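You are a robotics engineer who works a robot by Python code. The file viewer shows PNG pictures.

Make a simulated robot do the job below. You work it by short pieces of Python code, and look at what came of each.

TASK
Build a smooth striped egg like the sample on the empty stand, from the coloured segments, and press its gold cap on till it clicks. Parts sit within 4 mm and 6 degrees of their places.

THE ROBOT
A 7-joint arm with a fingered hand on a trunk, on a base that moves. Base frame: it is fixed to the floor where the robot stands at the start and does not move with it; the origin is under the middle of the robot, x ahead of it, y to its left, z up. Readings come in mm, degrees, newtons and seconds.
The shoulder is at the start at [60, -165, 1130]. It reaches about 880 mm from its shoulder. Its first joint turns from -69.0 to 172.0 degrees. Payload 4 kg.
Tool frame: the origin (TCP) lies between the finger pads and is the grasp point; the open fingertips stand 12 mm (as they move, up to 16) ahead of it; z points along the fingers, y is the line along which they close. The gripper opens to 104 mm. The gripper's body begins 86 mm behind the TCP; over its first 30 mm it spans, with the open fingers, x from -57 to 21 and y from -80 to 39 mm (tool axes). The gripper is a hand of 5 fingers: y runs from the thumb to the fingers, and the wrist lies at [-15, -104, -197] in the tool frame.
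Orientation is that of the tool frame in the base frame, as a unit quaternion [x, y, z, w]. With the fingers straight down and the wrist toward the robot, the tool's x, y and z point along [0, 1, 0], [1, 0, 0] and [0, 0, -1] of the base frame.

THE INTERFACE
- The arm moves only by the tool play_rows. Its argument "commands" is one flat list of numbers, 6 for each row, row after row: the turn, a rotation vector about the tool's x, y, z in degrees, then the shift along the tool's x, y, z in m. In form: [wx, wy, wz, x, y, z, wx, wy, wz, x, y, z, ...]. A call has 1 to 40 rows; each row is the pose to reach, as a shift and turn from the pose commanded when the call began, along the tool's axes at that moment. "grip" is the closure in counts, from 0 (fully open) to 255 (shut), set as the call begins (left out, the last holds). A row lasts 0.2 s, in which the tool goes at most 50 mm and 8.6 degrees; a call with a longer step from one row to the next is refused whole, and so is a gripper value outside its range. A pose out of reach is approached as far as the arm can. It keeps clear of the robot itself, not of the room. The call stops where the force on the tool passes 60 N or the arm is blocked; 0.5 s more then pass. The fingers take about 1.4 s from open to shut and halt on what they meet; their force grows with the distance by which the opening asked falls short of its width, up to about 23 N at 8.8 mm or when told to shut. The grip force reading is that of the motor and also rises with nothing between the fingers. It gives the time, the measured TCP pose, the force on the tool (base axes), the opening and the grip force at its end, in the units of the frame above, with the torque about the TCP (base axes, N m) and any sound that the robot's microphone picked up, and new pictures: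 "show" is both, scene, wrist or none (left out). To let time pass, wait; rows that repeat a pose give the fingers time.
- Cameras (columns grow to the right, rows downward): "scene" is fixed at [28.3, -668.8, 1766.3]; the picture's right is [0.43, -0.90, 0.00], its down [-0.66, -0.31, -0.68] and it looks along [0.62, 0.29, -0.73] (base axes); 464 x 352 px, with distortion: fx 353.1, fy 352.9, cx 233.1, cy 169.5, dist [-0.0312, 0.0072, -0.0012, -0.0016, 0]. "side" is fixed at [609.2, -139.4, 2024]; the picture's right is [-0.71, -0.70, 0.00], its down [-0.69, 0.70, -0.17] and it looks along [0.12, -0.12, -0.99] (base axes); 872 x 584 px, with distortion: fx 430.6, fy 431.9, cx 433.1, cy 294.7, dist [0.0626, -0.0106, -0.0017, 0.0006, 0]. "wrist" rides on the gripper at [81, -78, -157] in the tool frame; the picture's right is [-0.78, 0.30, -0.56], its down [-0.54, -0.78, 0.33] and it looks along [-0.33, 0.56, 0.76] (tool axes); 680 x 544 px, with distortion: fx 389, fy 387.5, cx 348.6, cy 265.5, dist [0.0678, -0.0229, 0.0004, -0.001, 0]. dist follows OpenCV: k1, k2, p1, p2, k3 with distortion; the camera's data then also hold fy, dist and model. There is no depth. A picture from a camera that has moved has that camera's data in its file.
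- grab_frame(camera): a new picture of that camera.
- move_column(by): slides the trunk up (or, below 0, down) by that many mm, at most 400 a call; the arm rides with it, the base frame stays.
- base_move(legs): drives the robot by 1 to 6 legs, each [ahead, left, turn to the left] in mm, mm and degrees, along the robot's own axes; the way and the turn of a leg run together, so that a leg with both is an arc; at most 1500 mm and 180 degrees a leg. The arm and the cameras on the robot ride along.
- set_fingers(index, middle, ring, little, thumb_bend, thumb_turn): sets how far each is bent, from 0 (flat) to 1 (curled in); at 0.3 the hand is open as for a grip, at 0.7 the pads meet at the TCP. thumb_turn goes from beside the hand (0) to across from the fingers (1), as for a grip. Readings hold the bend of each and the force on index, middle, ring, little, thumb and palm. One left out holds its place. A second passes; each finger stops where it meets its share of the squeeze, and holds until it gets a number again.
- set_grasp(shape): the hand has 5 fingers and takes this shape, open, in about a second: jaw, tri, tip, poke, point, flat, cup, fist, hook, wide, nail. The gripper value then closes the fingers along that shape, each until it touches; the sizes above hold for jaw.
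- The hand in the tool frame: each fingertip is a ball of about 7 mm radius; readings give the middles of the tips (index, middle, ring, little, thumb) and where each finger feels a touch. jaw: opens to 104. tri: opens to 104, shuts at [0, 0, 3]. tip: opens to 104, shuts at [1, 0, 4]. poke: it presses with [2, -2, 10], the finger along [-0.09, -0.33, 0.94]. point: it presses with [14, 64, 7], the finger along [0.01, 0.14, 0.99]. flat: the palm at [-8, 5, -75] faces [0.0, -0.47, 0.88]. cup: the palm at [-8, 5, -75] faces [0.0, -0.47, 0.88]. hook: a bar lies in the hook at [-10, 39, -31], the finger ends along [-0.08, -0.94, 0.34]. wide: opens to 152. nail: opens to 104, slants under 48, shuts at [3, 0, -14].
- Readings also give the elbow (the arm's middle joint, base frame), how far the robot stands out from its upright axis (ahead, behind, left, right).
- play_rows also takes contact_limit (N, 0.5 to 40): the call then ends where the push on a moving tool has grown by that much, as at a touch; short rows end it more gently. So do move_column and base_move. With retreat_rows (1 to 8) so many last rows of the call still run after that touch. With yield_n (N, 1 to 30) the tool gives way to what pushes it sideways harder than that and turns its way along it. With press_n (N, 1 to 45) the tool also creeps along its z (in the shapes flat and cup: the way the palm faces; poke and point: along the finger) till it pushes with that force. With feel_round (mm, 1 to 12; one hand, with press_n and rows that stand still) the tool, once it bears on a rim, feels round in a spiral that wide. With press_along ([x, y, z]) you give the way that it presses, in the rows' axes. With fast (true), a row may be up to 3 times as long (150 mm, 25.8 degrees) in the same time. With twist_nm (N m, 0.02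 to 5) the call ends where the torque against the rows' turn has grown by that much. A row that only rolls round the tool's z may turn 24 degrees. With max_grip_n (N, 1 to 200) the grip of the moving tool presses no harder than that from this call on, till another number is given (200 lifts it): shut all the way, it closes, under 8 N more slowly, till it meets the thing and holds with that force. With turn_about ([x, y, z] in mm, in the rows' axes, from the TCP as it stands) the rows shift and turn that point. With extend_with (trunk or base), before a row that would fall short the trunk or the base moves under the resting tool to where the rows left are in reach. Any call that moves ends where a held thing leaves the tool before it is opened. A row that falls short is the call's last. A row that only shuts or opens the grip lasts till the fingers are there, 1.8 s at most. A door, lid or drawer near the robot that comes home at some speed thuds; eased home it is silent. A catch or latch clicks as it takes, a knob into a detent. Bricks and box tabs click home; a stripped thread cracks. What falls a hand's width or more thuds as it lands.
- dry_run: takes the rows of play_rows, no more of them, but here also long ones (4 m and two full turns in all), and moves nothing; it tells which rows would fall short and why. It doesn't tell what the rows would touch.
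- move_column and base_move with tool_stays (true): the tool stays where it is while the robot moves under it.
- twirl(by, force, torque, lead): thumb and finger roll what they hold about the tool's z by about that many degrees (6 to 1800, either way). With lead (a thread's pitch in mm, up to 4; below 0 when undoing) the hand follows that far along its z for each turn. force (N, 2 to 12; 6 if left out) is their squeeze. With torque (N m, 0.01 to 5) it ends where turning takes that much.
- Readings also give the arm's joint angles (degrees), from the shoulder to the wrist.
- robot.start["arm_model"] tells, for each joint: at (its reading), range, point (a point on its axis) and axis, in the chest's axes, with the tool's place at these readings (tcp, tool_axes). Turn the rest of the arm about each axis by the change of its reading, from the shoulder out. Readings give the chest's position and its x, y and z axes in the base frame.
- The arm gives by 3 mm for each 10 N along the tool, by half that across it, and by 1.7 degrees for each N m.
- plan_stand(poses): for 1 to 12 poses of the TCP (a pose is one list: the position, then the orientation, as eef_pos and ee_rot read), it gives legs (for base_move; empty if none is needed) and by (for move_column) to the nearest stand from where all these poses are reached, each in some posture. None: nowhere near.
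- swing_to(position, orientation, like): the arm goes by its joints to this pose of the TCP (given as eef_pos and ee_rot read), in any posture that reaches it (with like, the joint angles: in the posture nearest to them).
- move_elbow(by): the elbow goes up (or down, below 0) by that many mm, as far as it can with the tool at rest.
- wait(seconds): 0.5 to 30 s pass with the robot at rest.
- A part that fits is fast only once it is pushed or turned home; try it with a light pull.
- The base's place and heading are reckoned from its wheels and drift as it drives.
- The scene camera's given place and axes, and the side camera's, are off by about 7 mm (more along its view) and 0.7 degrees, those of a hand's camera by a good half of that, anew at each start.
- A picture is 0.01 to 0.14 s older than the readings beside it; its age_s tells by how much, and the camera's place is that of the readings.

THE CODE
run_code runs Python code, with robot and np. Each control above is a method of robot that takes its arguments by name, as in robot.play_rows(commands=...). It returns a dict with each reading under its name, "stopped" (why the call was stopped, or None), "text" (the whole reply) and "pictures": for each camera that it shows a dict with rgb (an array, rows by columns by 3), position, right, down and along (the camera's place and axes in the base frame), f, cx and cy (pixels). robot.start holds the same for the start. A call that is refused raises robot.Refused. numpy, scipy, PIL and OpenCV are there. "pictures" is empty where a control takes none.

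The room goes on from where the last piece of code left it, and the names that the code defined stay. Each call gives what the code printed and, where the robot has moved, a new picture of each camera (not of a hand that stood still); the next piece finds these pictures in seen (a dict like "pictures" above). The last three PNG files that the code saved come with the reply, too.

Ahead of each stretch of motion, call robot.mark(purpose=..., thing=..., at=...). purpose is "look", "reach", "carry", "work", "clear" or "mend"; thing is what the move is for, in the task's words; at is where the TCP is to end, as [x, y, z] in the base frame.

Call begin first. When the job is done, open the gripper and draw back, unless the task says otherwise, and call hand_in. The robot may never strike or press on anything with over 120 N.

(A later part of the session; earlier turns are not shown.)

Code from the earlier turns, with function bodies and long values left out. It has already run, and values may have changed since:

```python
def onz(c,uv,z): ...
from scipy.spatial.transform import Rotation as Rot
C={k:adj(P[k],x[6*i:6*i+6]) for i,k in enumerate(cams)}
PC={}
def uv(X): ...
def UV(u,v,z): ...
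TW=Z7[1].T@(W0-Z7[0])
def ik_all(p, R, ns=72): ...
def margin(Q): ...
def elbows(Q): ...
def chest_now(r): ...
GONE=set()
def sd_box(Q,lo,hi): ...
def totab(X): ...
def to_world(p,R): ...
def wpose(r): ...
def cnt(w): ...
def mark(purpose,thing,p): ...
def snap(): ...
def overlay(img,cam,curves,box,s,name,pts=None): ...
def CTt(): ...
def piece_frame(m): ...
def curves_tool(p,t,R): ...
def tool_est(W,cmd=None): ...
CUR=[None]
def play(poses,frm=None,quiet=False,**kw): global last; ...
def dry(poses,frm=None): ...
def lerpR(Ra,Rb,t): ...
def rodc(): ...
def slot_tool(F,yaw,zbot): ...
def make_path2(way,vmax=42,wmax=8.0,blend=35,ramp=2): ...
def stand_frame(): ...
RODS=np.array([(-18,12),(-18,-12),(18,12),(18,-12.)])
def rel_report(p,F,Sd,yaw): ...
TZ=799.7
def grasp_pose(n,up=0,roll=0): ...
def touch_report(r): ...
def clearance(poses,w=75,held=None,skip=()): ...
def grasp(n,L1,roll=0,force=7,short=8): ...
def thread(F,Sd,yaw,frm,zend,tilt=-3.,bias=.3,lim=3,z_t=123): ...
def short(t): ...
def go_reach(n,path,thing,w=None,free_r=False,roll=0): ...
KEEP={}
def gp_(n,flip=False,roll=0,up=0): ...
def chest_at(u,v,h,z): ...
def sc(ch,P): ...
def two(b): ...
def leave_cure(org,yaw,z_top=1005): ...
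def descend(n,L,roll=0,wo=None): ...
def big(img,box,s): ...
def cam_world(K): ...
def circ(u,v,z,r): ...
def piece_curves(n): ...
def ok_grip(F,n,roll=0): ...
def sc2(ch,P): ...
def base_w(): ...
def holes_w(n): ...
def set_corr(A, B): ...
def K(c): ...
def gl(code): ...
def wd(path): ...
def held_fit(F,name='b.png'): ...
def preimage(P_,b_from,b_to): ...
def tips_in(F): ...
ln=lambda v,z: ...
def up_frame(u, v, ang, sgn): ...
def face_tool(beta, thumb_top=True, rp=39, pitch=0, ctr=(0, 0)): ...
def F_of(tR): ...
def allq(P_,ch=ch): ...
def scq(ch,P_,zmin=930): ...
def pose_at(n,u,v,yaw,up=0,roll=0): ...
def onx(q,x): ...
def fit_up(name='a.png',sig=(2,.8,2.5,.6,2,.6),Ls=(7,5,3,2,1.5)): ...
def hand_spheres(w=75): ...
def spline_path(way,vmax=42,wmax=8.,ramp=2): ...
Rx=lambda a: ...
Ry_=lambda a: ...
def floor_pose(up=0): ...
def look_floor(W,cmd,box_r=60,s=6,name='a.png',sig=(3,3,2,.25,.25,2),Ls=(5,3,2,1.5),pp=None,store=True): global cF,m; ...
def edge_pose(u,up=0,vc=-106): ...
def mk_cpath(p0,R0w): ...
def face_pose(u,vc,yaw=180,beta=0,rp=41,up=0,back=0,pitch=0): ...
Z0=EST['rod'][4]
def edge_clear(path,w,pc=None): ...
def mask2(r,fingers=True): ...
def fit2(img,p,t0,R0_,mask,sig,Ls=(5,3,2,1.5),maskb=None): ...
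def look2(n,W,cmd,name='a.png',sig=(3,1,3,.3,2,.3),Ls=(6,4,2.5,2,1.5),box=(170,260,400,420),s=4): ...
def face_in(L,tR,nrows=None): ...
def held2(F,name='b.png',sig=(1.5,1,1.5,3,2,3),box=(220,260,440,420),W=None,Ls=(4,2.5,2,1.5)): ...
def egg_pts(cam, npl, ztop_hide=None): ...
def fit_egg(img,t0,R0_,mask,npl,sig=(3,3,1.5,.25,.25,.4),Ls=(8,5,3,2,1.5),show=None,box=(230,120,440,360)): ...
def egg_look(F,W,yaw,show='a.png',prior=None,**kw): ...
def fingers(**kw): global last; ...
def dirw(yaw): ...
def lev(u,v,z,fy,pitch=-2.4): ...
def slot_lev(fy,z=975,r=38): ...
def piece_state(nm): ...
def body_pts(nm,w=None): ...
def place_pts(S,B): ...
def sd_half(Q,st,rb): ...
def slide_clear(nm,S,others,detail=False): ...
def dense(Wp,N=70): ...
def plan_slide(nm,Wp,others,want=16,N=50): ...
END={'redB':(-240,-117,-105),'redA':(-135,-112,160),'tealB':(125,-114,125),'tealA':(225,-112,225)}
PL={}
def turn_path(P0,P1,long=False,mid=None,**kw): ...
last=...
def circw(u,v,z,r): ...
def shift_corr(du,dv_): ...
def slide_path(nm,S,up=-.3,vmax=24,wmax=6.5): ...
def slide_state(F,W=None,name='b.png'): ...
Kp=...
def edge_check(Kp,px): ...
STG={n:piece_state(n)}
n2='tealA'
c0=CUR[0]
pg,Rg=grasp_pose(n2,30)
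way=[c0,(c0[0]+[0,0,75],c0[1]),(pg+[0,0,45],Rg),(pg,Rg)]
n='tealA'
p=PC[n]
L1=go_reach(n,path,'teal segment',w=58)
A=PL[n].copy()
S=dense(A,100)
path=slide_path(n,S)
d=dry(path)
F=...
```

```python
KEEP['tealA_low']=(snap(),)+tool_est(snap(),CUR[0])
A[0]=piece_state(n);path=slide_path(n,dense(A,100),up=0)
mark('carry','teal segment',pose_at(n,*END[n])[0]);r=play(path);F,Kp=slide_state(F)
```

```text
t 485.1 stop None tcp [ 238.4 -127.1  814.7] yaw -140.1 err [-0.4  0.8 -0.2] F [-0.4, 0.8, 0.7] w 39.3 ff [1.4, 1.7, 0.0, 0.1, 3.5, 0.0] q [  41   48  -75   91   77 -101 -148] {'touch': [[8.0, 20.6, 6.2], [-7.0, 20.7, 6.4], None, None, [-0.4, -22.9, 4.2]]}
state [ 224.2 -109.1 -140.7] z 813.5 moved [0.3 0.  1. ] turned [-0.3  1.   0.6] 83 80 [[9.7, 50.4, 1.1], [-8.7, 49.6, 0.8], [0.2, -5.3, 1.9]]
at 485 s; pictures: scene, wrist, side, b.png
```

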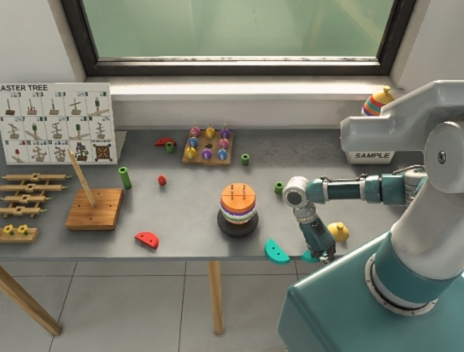

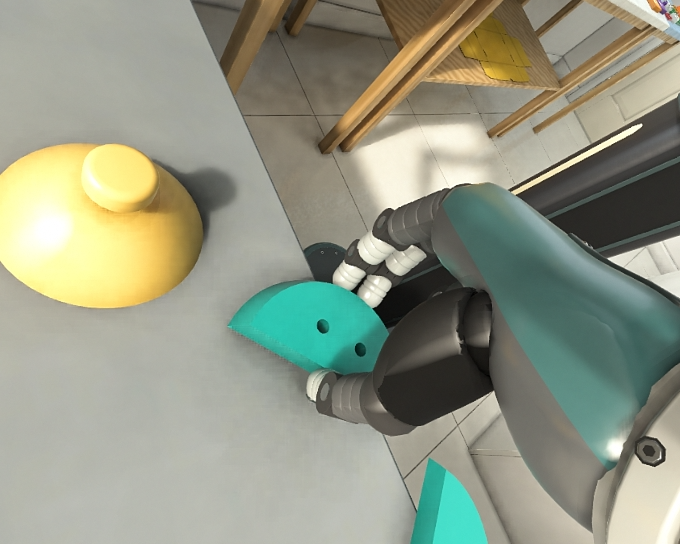

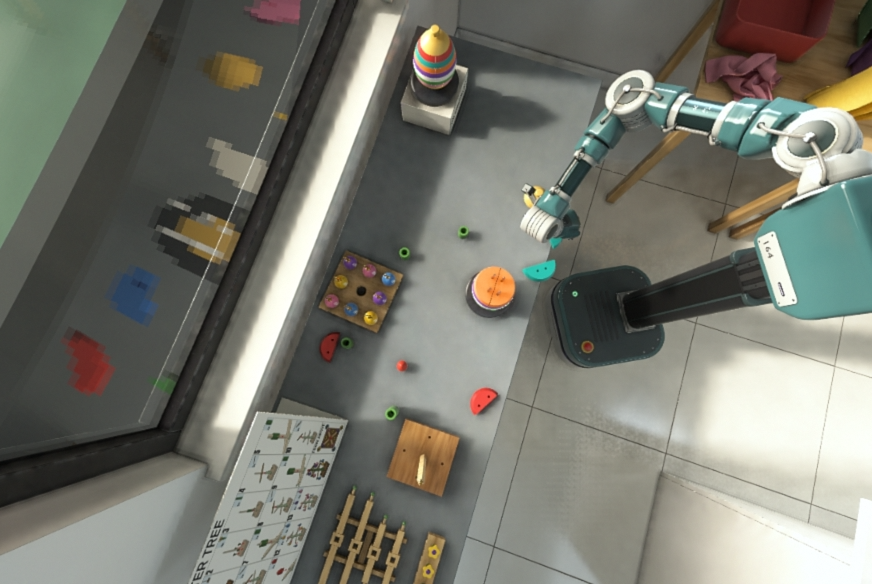

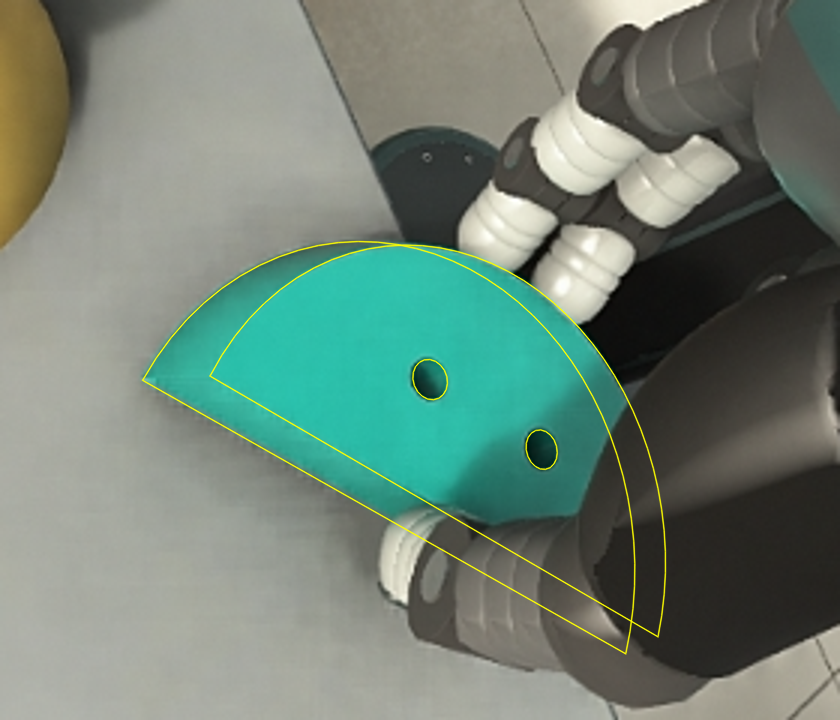

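```python
KEEP['tealA_end']=Kp;ve,mi=edge_check(Kp,[(236,98),(280,200),(312,275),(385,438)]);STG[n]=piece_state(n);VE=ve
def rad_tool(beta,rp,pitch=-2.4): b=np.radians(beta);return face_tool(beta,True,rp,pitch,(rp*np.sin(b),rp*np.cos(b)-rp))
def pinch_pose(nm,tR,back=0,up=0):
    Rp=piece_frame(PC[nm]['m']);Rw=Rp@tR[1];a=Rw[:,2]*[1,1,0];return PC[nm]['c']+Rp@tR[0]-a/np.linalg.norm(a)*back+[0,0,up],Rw
def staged_clear(path,w,names):
    H=hand_spheres(w);Q=totab(np.array([a+H[:,:3]@R.T for a,R in path]));dd=sd_box(Q,(-1200,VE,770),(800,500,800))
    for k in names: dd=np.minimum(dd,sd_half(Q,STG[k],PC[k]['rb']))
    return (dd-H[:,3]).min(1).round().astype(int).tolist()
TR={'tealB':rad_tool(60,38.5),'tealA':rad_tool(-40,38.5)}
c0=CUR[0];Pb=pinch_pose('tealB',TR['tealB'],42);print(totab(Pb[0]).round())
way=[c0,(c0[0]+[0,0,35],c0[1]),(UV(200,-200,860),lerpR(c0[1],Pb[1],.3)),(UV(150,-212,825),lerpR(c0[1],Pb[1],.75)),Pb]
path=make_path2(way,blend=[12,60,60]);print(len(path),dry(path)[:300],staged_clear(path,58,('tealA','tealB')),clearance(path,58,skip=('table',)),wd(path))
ch0=to_world(*chest_now(last));print([scq(ch0,P_,860) for P_ in path[::2]],[scq(ch0,slot_tool(F_of(TR[k]),y,Z0+z),860) for k,y in(('tealB',90),('tealA',270)) for z in(150,120)])
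```

```text
edge v [[381.7, -133.0], [317.6, -132.1], [272.0, -131.4], [178.6, -132.5]] centre inside 23.1 mass inside 7.6
[ 133. -197.  807.]
15 every row is in reach [7, 26, 30, 39, 46, 53, 52, 49, 47, 45, 43, 40, 34, 27, 24] {} [484, 461, 423, 387, 357, 337, 328, 327, 332, 343, 359, 380, 405, 423, 433]
[25, 32, 22, 16, 17, 22, 32, 38] [18, 19, 21, 25]
at 485 s; pictures: scene, wrist, side
```

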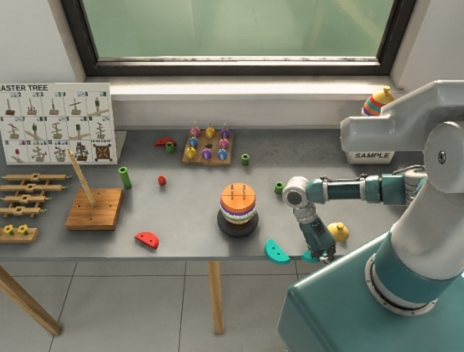

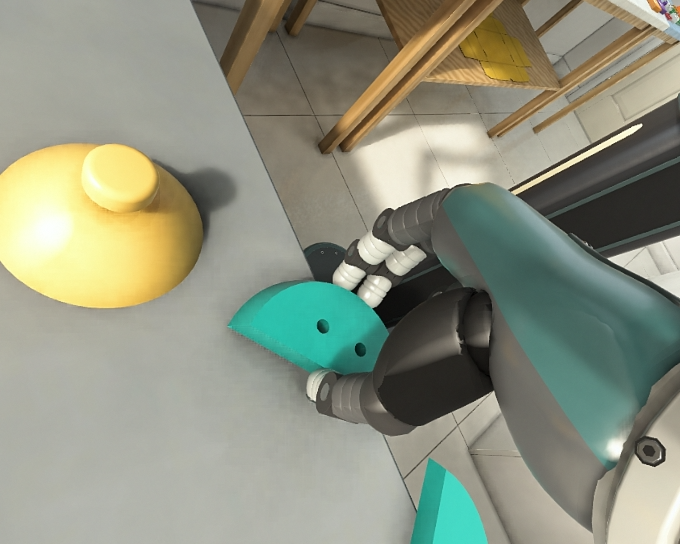

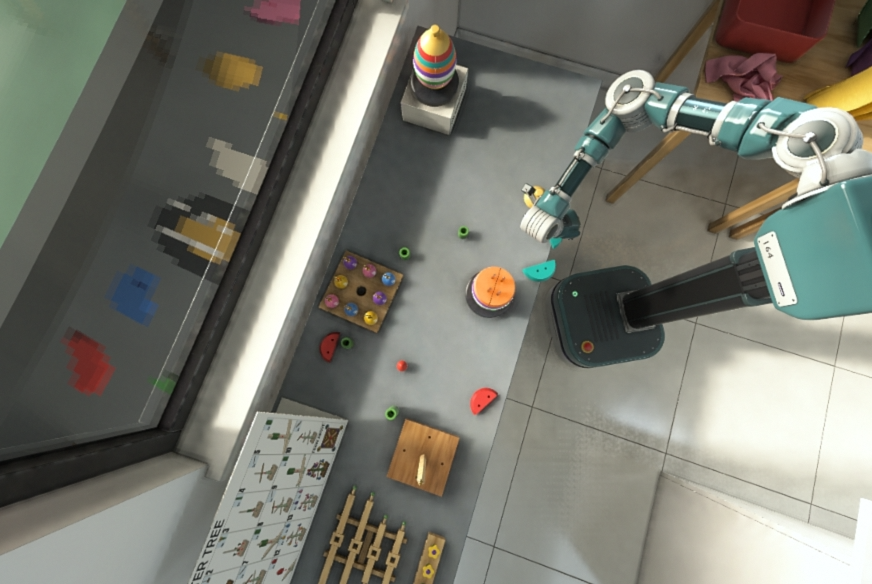

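```python
mark('clear','teal segment',path[2][0]);r=play([c0]*3+path[:3],grip=cnt(57))
if not r['stopped']:
    n='tealB';p=PC[n];mark('reach','teal segment',pinch_pose(n,TR[n])[0]);r=play(path[3:],grip=cnt(32))
    W=snap();L1=look2(n,W,CUR[0])
```

```text
t 488.2 stop None tcp [ 224.4 -152.6  854. ] yaw -142.7 err [-1.   1.   0.6] F [0.3, -0.2, 0.5] w 57.3 ff [0.0, 0.0, 0.0, 0.0, 0.0, 0.1] q [  40   52  -73  108   73  -99 -134] {}
t 491.7 stop None tcp [ 130.7 -195.8  806.7] yaw 179.8 err [-0.   2.8 -0.1] F [0.5, -0.3, 0.0] w 32.7 ff [0.0, 0.0, 0.0, 0.0, 0.1, 0.0] q [ 16  31 -92 105 -31 -95 -64] {}
tealB shift [1.3 0.2 1.3] dyaw 0.07 n 143 142 med 0.1 sd [0.18 0.17 0.51 0.14 0.09 0.14]
at 492 s; pictures: scene, wrist, side, a.png
```

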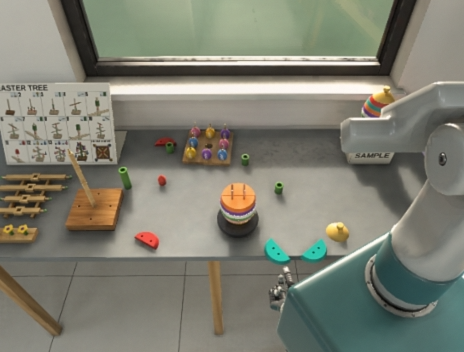

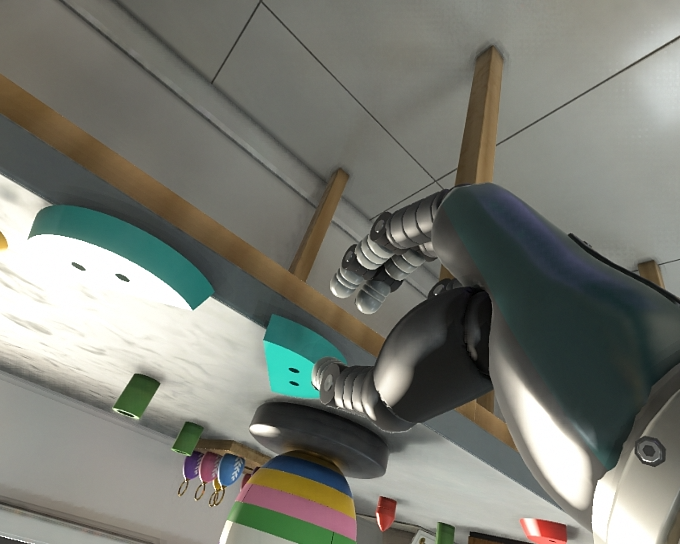

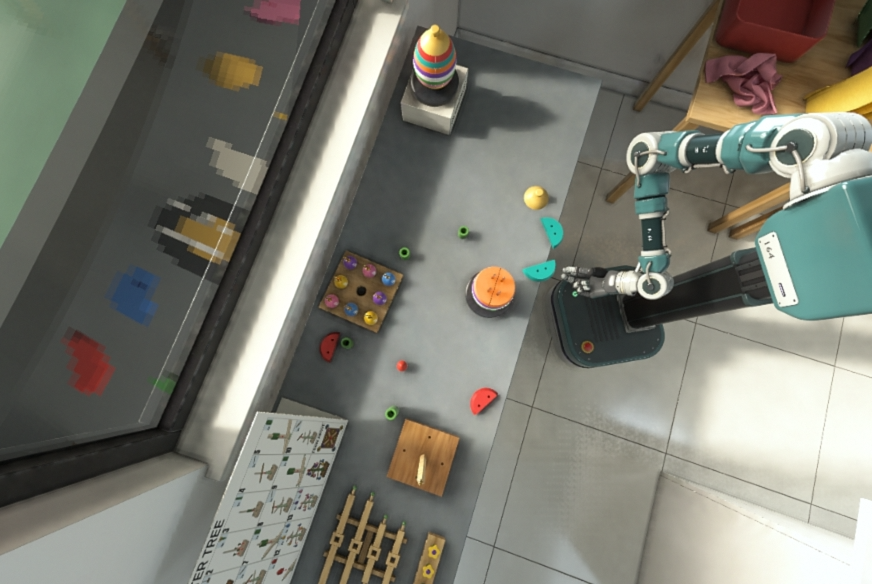

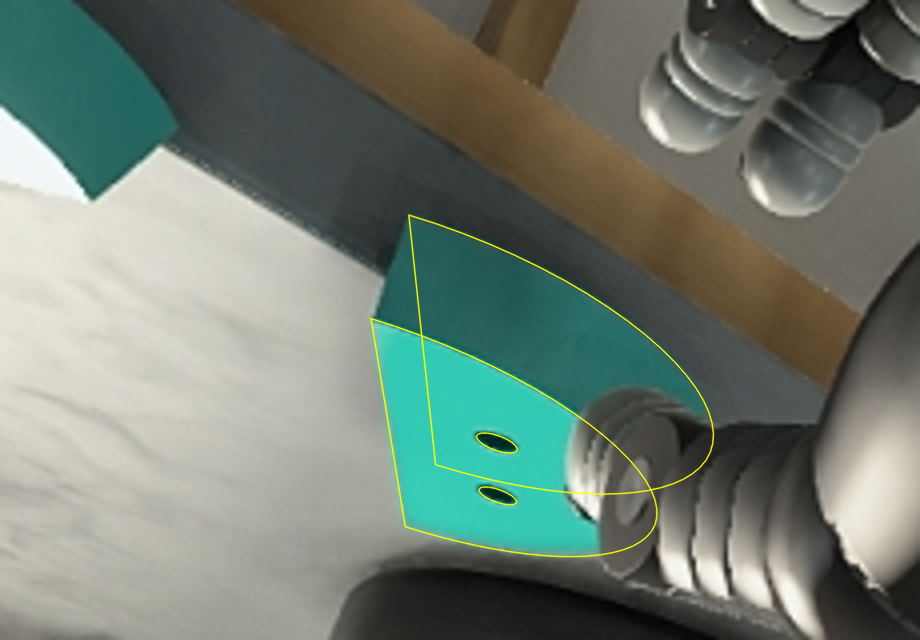

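```python
PC[n]['c']=L1['c'];PC[n]['m']=L1['m'];r=face_in(L1,TR[n])
L2=look2(n,snap(),CUR[0],box=(220,260,440,420),Ls=(4,2.5,2,1.5));ti=tips_in(L2);print(ti.round(1),np.hypot(ti[:,0],ti[:,1]).round(1))
```

```text
t 494.1 stop None tcp [ 131.1 -154.2  807. ] yaw -179.2 err [ 0.8  0.2 -1. ] F [0.2, 0.2, -0.3] w 32.7 ff [0.0, 0.1, 0.0, 0.0, 0.0, 0.1] q [ 19  34 -90 104 -28 -90 -65] {}
tealB shift [ 0.1  0.1 -0.4] dyaw -0.13 n 91 90 med 0.08 sd [0.2  0.24 0.5  0.13 0.08 0.15]
[[ 38.4  11.9  30.8]
 [ 29.6  26.1  31.3]
 [ 33.3  16.9 -16.3]] [40.2 39.5 37.4]
at 494 s; pictures: scene, wrist, side, a.png
```

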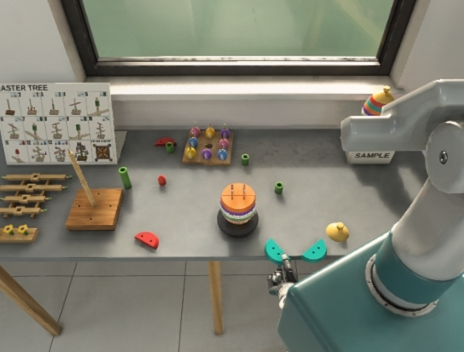

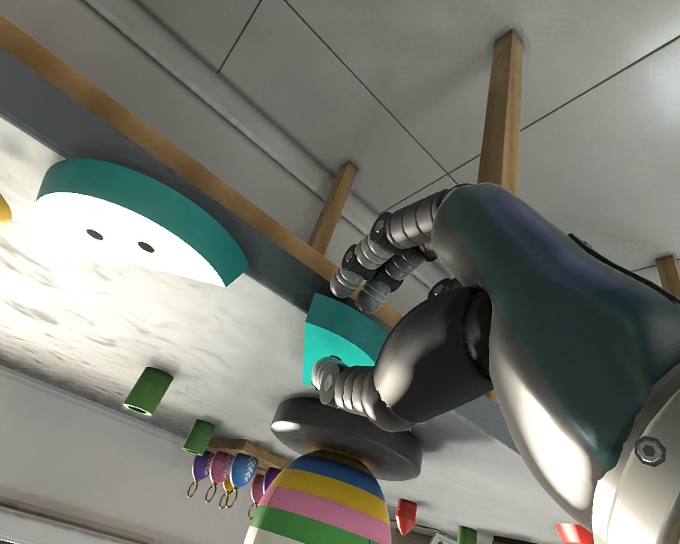

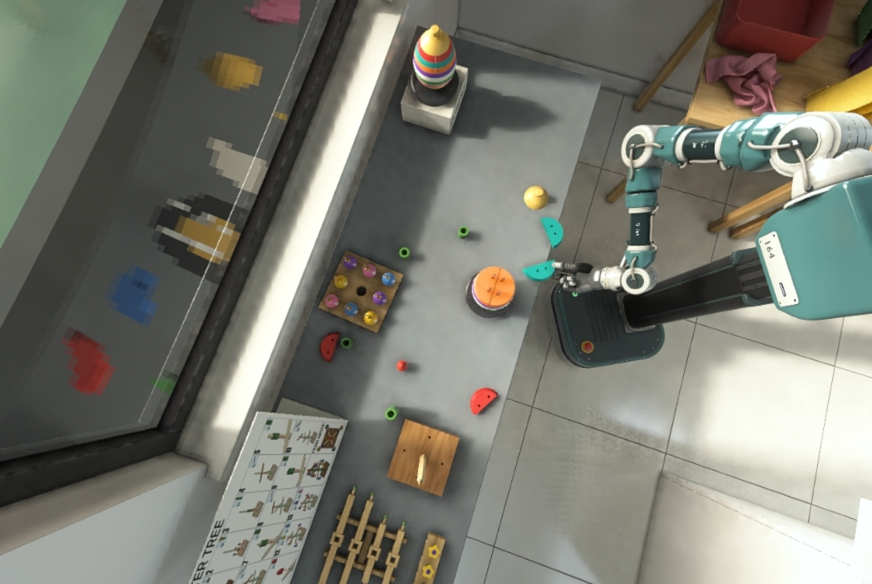

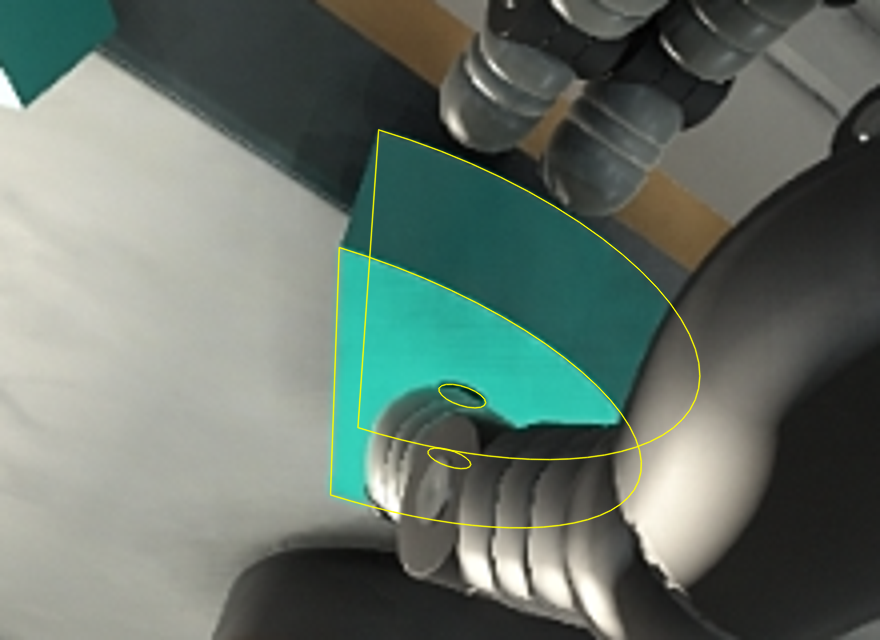

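```python
def lev_carry(F,ys,hov=148,side=1):
    c0=CUR[0] or wpose(last);ps,Rs=slot_tool(F,ys,Z0+hov);mid=(c0[0]+ps)/2;mid[2]=ps[2]+10;dd=totab(mid)[:2]
    if np.linalg.norm(dd)<125: mid=np.r_[UV(*(dd/np.linalg.norm(dd)*125),0)[:2],mid[2]]
    return make_path2([c0,(c0[0]+[0,0,45],c0[1]),(mid,lerpR(c0[1],Rs,.55)),(ps+[0,0,14],Rs),(ps,Rs)],blend=[30,60,12])
r=play([CUR[0]]*6,grip=cnt(1),max_grip_n=15);touch_report(r);F=held2(L2,sig=(1,1,1,3,2,3))
path=lev_carry(F,90);d=dry(path);cl=clearance(path[2:],11,(p,F),skip=('table',));print(len(path),d[:300],cl,staged_clear(path,11,('tealA',)))
```

```text
t 496.9 stop None tcp [ 130.9 -154.3  807. ] yaw -179.2 err [ 0.6  0.3 -1. ] F [0.4, -0.2, 0.2] w 7.5 ff [6.9, 7.1, 0.0, 0.0, 13.9, 0.0] q [ 19  34 -90 104 -27 -90 -65] {'mean force': [-0.14, 0.03, 0.0], 'touch': [[8.0, 4.4, 4.0], [-8.2, 5.1, 3.8], None, None, [0.1, -8.8, 3.0]]}
 touch 0 [8.0, 4.4, 4.0] dist 5.8 down -87.0; touch 1 [-8.2, 5.1, 3.8] dist 5.1 down -84.0; touch 4 [0.1, -8.8, 3.0] dist 5.3 down 86.0;
held [ -1.7 -10.3  41.4] moved [-0.9 -1.5 -0.1] turned [ 0.1  0.4 -1.5] 94 79 tips [[37.0, 11.5, 19.3], [28.6, 25.8, 19.2], [33.4, 18.4, -5.1]]
10 every row is in reach {'rods': (8, 'row', 7, 'sph', 1), 'egg': (17, 'row', 7, 'sph', 6)} [12, 31, 54, 76, 106, 133, 149, 151, 151, 138]
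at 497 s; pictures: scene, wrist, side, b.png
```

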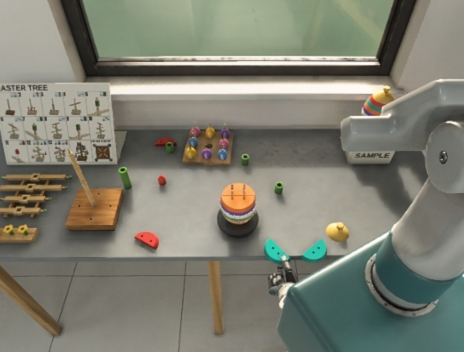

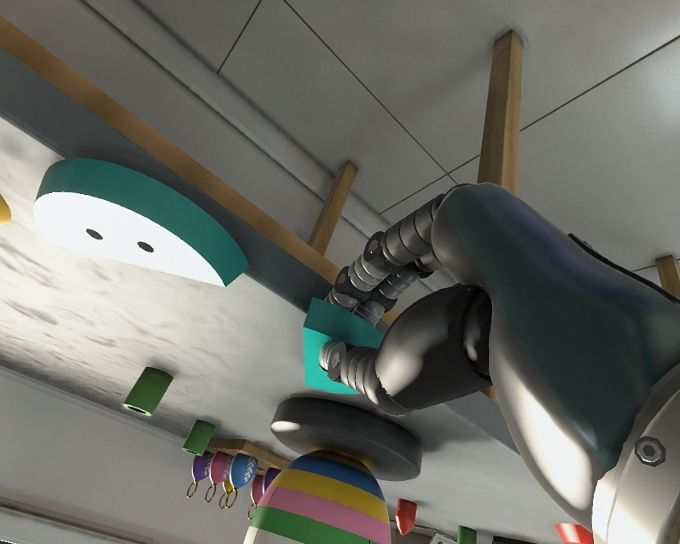

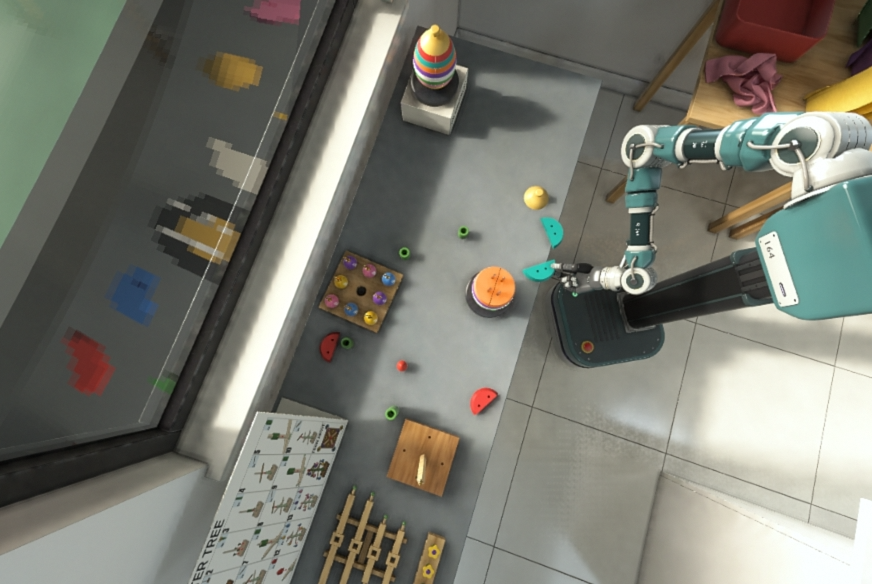

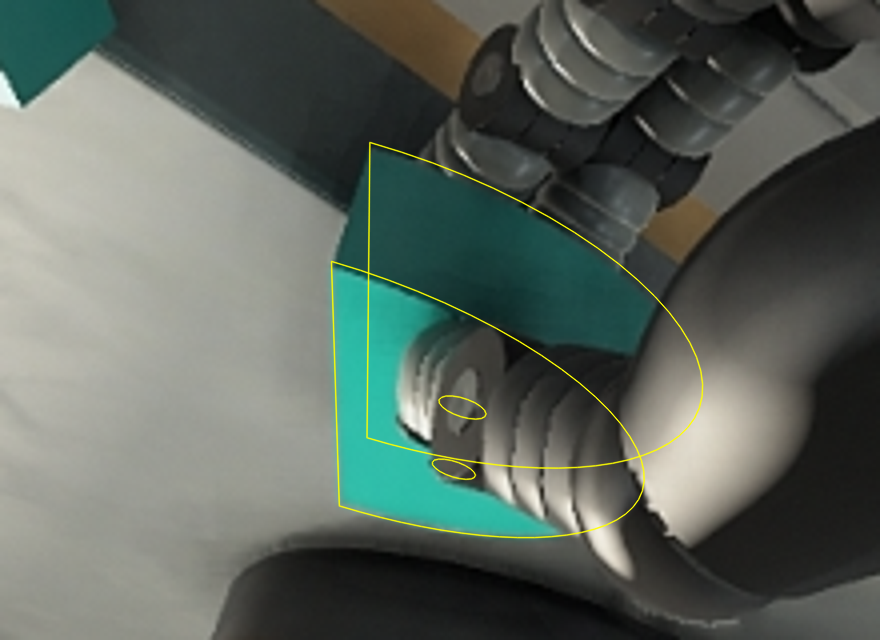

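```python
W=snap()
for i in range(2): F=held2(F,W=W,sig=(2,2,2,4,3,4),Ls=(4,3,2.5,2,1.5),box=(285,285,395,405))
overlay(W['rgb'],CTt(),curves_tool(p,F['t'],F['R']),(285,285,395,405),8,'b.png');print(F['sd'].round(2),F['med'])
```

```text
held [ -2.4 -10.1  42.7] moved [-0.7  0.2  1.3] turned [-0.2  0.3 -0. ] 99 91 tips [[38.4, 11.6, 19.3], [30.0, 25.9, 19.2], [34.9, 18.6, -5.1]]
held [ -2.5 -10.   43. ] moved [-0.1  0.1  0.3] turned [ 0. -0. -0.] 98 91 tips [[38.7, 11.6, 19.2], [30.3, 25.9, 19.0], [35.2, 18.6, -5.2]]
[0.27 0.27 0.66 0.24 0.08 0.22] 0.10377503215470546
at 497 s; pictures: b.png
```

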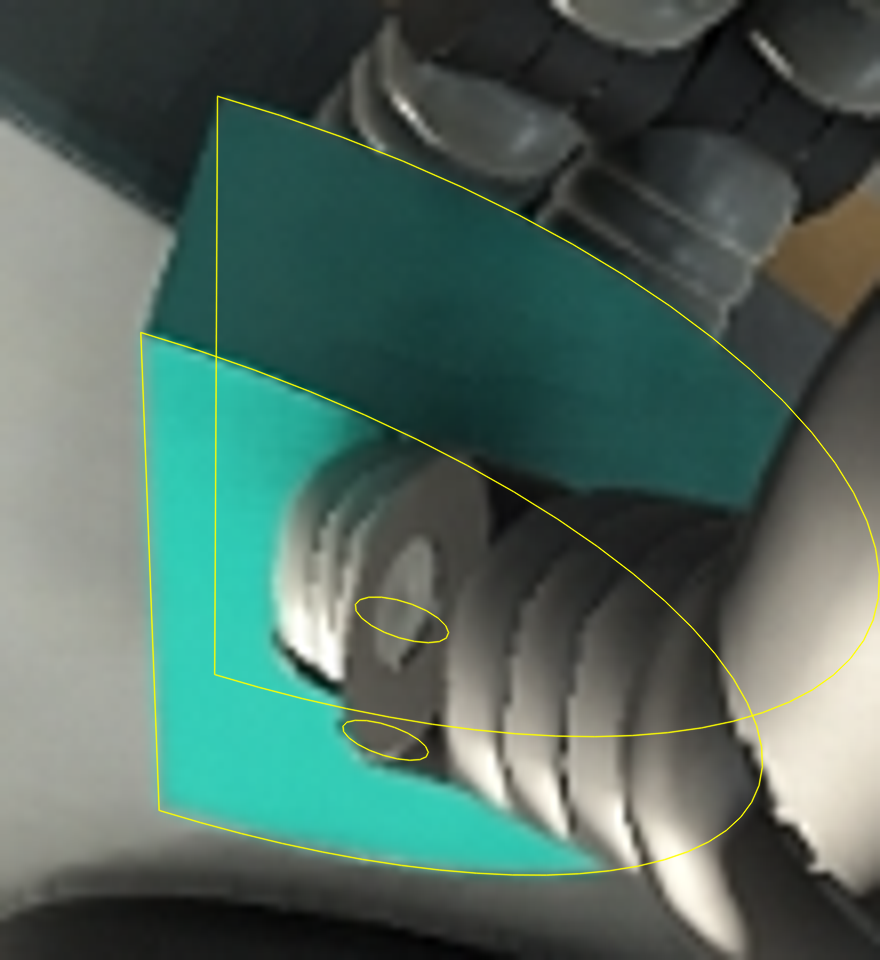

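```python
def held_tight(F,W=None,name='b.png',pr=None):
    pr=pr or F;W=W or snap();G=fit2(W['rgb'],p,pr['t'],pr['R'],mask2(last,False),(.8,1,.4,3,1.5,3),(4,3,2.5,2,1.5))
    print('held',G['t'].round(1),'from prior',(G['t']-pr['t']).round(1),'turned',np.degrees(Rot.from_matrix(pr['R'].T@G['R']).as_rotvec()).round(1),G['n'],G['nin'])
    if name: overlay(W['rgb'],CTt(),curves_tool(p,G['t'],G['R']),(220,260,440,420),4,name)
    return G
Fp=dict(t=F['t']+(np.array([-1.9,-10.2,41.9])-F['t']),R=F['R']);F=held_tight(Fp,W,None)
path=lev_carry(F,90);d=dry(path)
if 'every row' in d:
    mark('carry','teal segment',slot_tool(F,90,Z0+125)[0]);r=play(path);GONE.add(n)
    W=snap();F=held_tight(Fp,W);Sd,pt,Rt=egg_look(F,W,90)
```

```text
held [ -2.1 -10.4  42.1] from prior [-0.2 -0.2  0.2] turned [0.  0.1 0. ] 99 93
t 499.4 stop None tcp [-21.5 -39.5 988.5] yaw 118.7 err [ 0.3 -0.  -0.4] F [0.2, -0.3, -1.1] w 7.5 ff [6.7, 8.0, 0.1, 0.0, 14.7, 0.0] q [  33   -4  -50   79  -31 -115  -86] {'touch': [[8.3, 5.2, 3.8], [-8.3, 4.9, 3.8], None, None, [-0.2, -8.1, 3.1]]}
numpy/_core/fromnumeric.py:3860: RuntimeWarning: Mean of empty slice.
  return _methods._mean(a, axis=axis, dtype=dtype,
numpy/_core/_methods.py:144: RuntimeWarning: invalid value encountered in scalar divide
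  ret = ret.dtype.type(ret / rcount)
held [ -1.9 -10.2  41.9] from prior [0. 0. 0.] turned [0. 0. 0.] 0 0
stand [0. 0. 0. 0. 0. 0.] 0 0 [3.   3.   1.5  0.25 0.25 0.4 ] {}
holes from tips (along, out, down) [array([  0.03,  -0.4 , -12.22]), array([  0.03,  -0.42, -12.13])] tilt [-0.2 -0.2 -0. ]
at 499 s; pictures: scene, wrist, side, b.png, a.png
```

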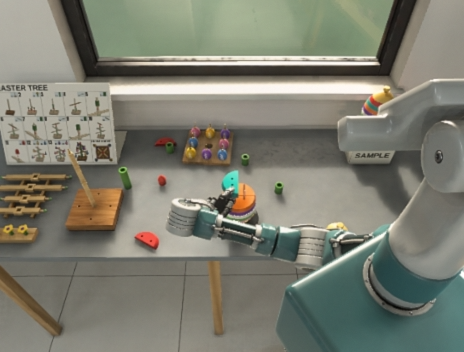

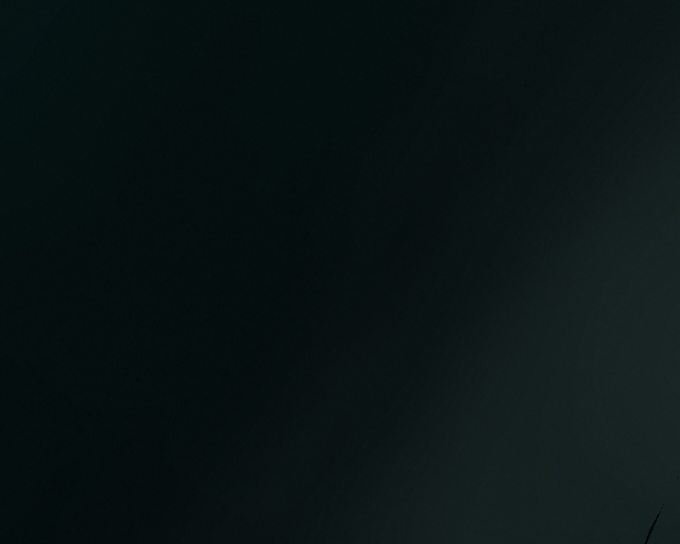

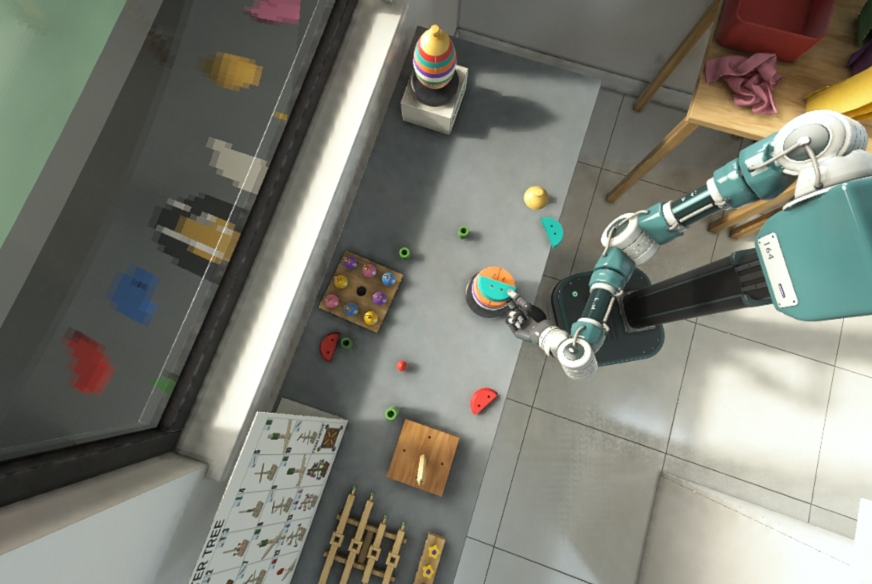

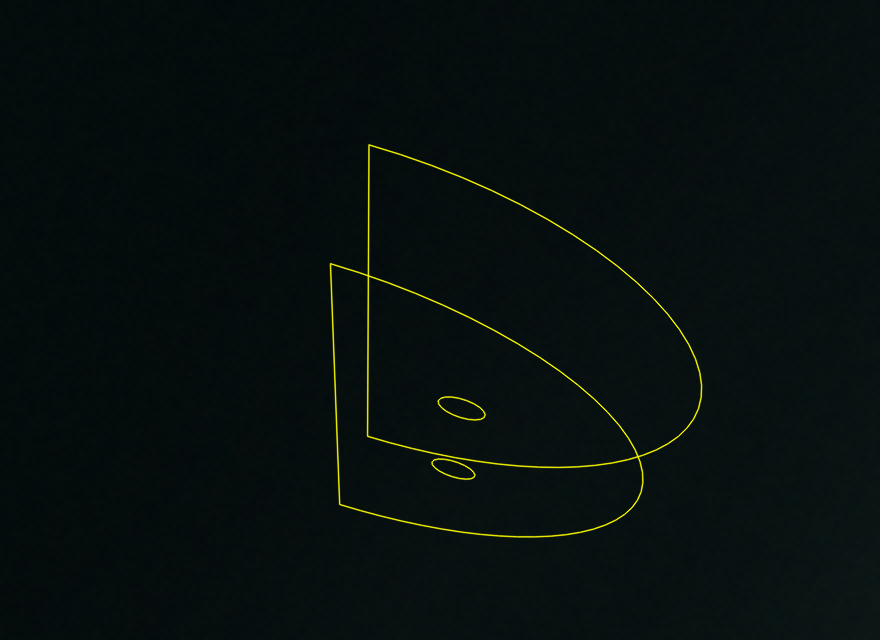

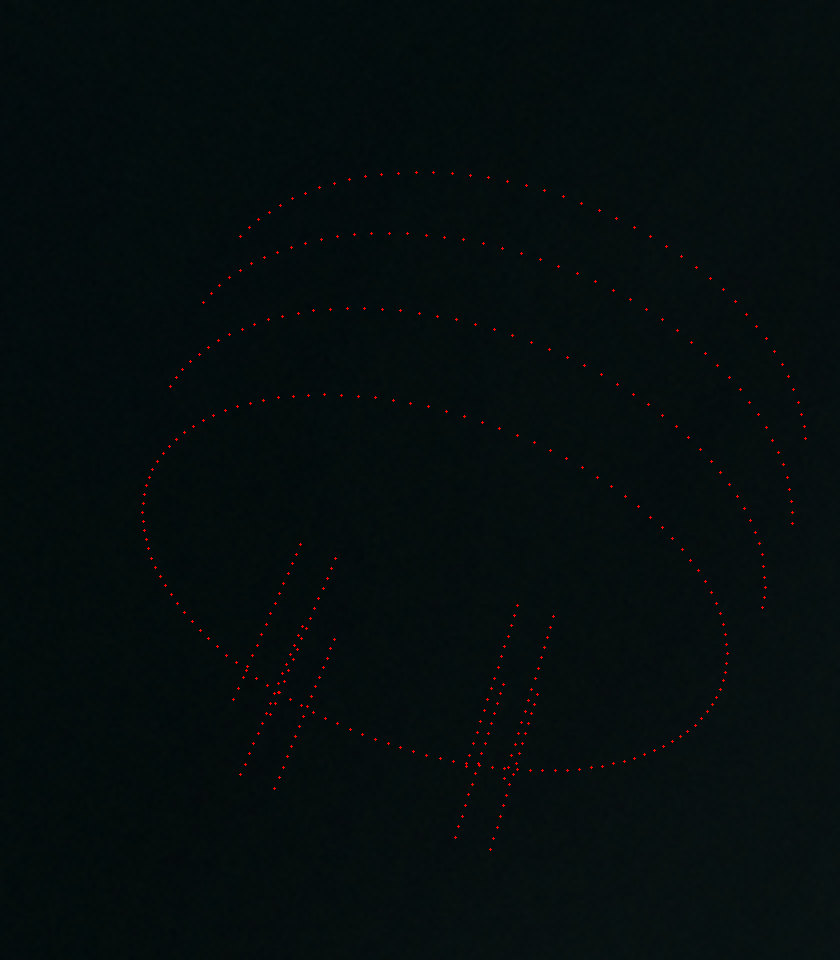

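```python
def swivels(P_,ch=None,step=3):
    ch=ch or to_world(*chest_now(last));Q=ik_all(ch[1].T@(P_[0]-ch[0]),ch[1].T@P_[1],72);Q=Q[(Q[:,5]<0)&(Q[:,2]<0)&(margin(Q)>-3)]
    E=elbows(Q)@ch[1].T+ch[0];Wp=P_[0]+P_[1]@TW;cam=P_[0]+P_[1]@CTt()['position'];out=[]
    a=np.linspace(0,1,30)[:,None];los=cam+(P_[0]+P_[1]@[0,15,40]-cam)*np.linspace(0,1,20)[:,None]
    for q,e in zip(Q,E):
        fa=Wp+(e-Wp)*a;out.append((totab(e).round().astype(int).tolist(),q.round().astype(int).tolist(),int(margin(q[None])[0]),'los',int(np.linalg.norm(fa[:,None]-los[None],axis=2).min()),'cam',int(np.linalg.norm(fa-cam,axis=1).min())))
    out.sort(key=lambda o:o[0][2])
    for o in out[::step]: print(o)
print(last['joint angles'],totab(to_world(np.array(last['elbow']),np.eye(3))[0]).round());swivels(CUR[0],step=2)
```

```text
[33.2, -4.5, -50.4, 78.9, -30.6, -114.8, -86.5] [ 175. -262. 1044.]
([148, -330, 1025], [23, -14, -34, 80, -52, -105, -99], 8, 'los', 26, 'cam', 26)
([155, -315, 1026], [25, -12, -37, 80, -47, -108, -97], 7, 'los', 21, 'cam', 21)
([161, -299, 1028], [27, -9, -41, 80, -43, -110, -94], 4, 'los', 16, 'cam', 16)
([167, -283, 1032], [29, -7, -45, 80, -38, -112, -92], 2, 'los', 10, 'cam', 10)
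([172, -268, 1038], [32, -5, -48, 80, -33, -114, -89], 0, 'los', 6, 'cam', 6)
([180, -238, 1052], [37, -1, -56, 80, -23, -117, -82], -2, 'los', 11, 'cam', 11)
([173, -137, 1163], [63, 7, -93, 80, 27, -116, -49], -1, 'los', 56, 'cam', 57)
([163, -127, 1194], [69, 6, -101, 80, 37, -113, -43], 2, 'los', 65, 'cam', 66)
([150, -122, 1225], [75, 4, -110, 80, 46, -108, -38], 6, 'los', 74, 'cam', 74)
([134, -122, 1256], [81, 2, -118, 80, 55, -103, -34], 11, 'los', 81, 'cam', 81)
([117, -128, 1285], [86, -2, -126, 80, 63, -98, -30], 17, 'los', 86, 'cam', 86)
([98, -139, 1311], [91, -6, -133, 80, 71, -92, -28], 13, 'los', 91, 'cam', 91)
([78, -155, 1334], [96, -10, -140, 80, 78, -85, -26], 6, 'los', 95, 'cam', 95)
([59, -175, 1353], [99, -15, -147, 80, 86, -79, -25], 0, 'los', 98, 'cam', 98)
at 499 s; pictures: none, as the robot has not moved
```

```python
def grab(cam,N=6): return np.mean([robot.grab_frame(camera=cam)['pictures'][cam]['rgb'].astype(np.float32) for i in range(N)],0)
Is=grab('side');Ic=grab('scene');pt,Rt=wpose(last);tw,Rw=pt+Rt@F['t'],Rt@F['R'];c_=uv(rodc())
rods=[np.array([stand_frame()[0]+stand_frame()[1]@[*a,z] for z in(98,136)]) for a in RODS]
cv=curves_tool(p,tw,Rw);cv=[cv[0]]+cv[2:]+[circw(*c_,Z0+98,49.7),circw(*c_,824,67)]+rods
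overlay(Is.astype(np.uint8),C['side'],cv,(458,256,530,328),12,'a.png');overlay(Ic.astype(np.uint8),C['scene'],cv,(205,160,275,240),11,'b.png');big(Is.astype(np.uint8),(458,256,530,328),12).save('c.png')
```

```text
at 499 s; pictures: a.png, b.png, c.png
```

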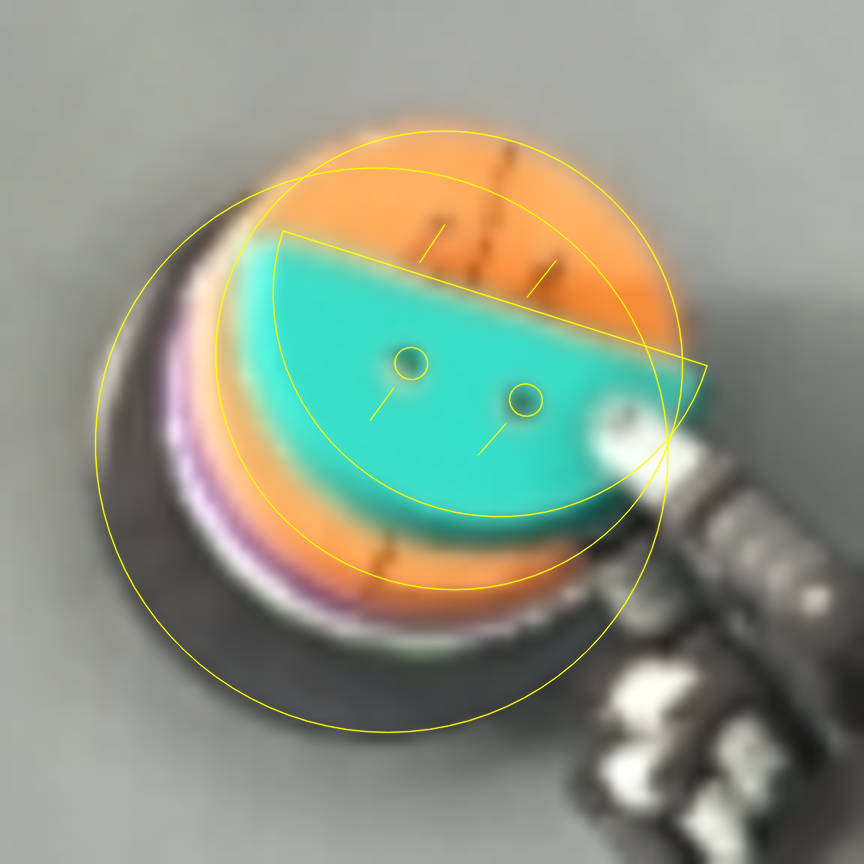

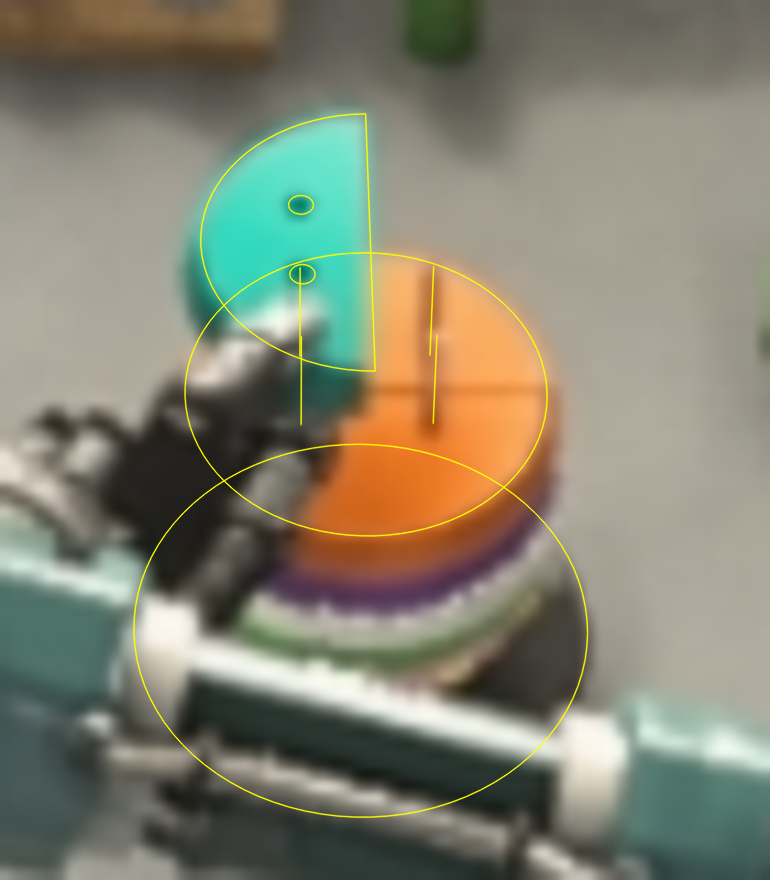

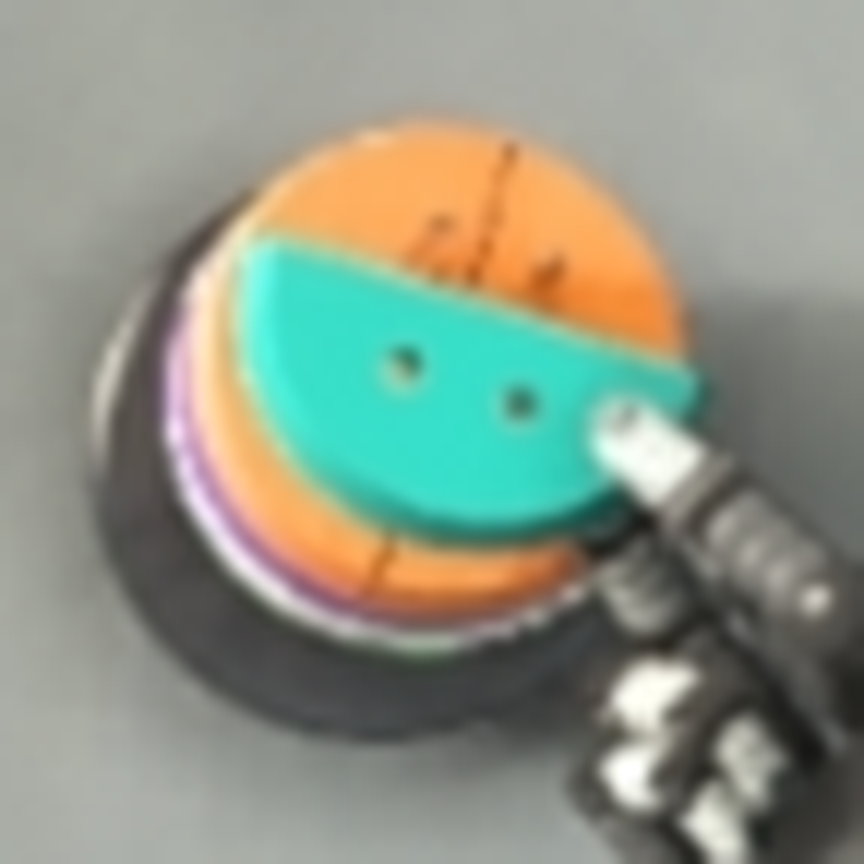

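```python
pt,Rt=CUR[0];ts,Rs_=stand_frame();Sd=dict(t=Rt.T@(ts-pt),R=Rt.T@Rs_);F=Fp;rel_report(p,F,Sd,90)
r=thread(F,Sd,90,(pt,Rt),125.5,tilt=0,bias=0,lim=4)
def outside(F,cols=True):
    Is=grab('side',3);Ic=grab('scene',3);pt,Rt=wpose(last);cv=[]
    if F is not None: cv=curves_tool(p,pt+Rt@F['t'],Rt@F['R']);cv=[cv[0]]+cv[2:]
    overlay(Is.astype(np.uint8),C['side'],cv,(458,256,530,328),12,'a.png');overlay(Ic.astype(np.uint8),C['scene'],cv,(205,160,275,240),11,'b.png')
outside(F)
```

```text
holes from tips (along, out, down) [array([  0.21,  -0.07, -11.86]), array([  0.21,  -0.09, -11.8 ])] tilt [-0.  -0.1 -0. ]
t 501.7 stop None tcp [-22.2 -39.4 967.1] yaw 115.7 err [-0.1  0.4  0.4] F [1.0, -0.6, 1.1] w 7.5 ff [6.8, 9.9, 0.1, 0.0, 14.9, 0.0] q [  36   -2  -58   76  -22 -114  -79] {'touch': [[7.7, 5.4, 3.6], [-7.7, 5.0, 3.9], None, None, [0.5, -8.6, 3.2]]}
 touch 0 [7.7, 5.4, 3.6] dist 3.5 down -76.0; touch 1 [-7.7, 5.0, 3.9] dist 4.8 down -84.0; touch 4 [0.5, -8.6, 3.2] dist 5.8 down 77.0;
at 502 s; pictures: scene, wrist, side, a.png, b.png
```

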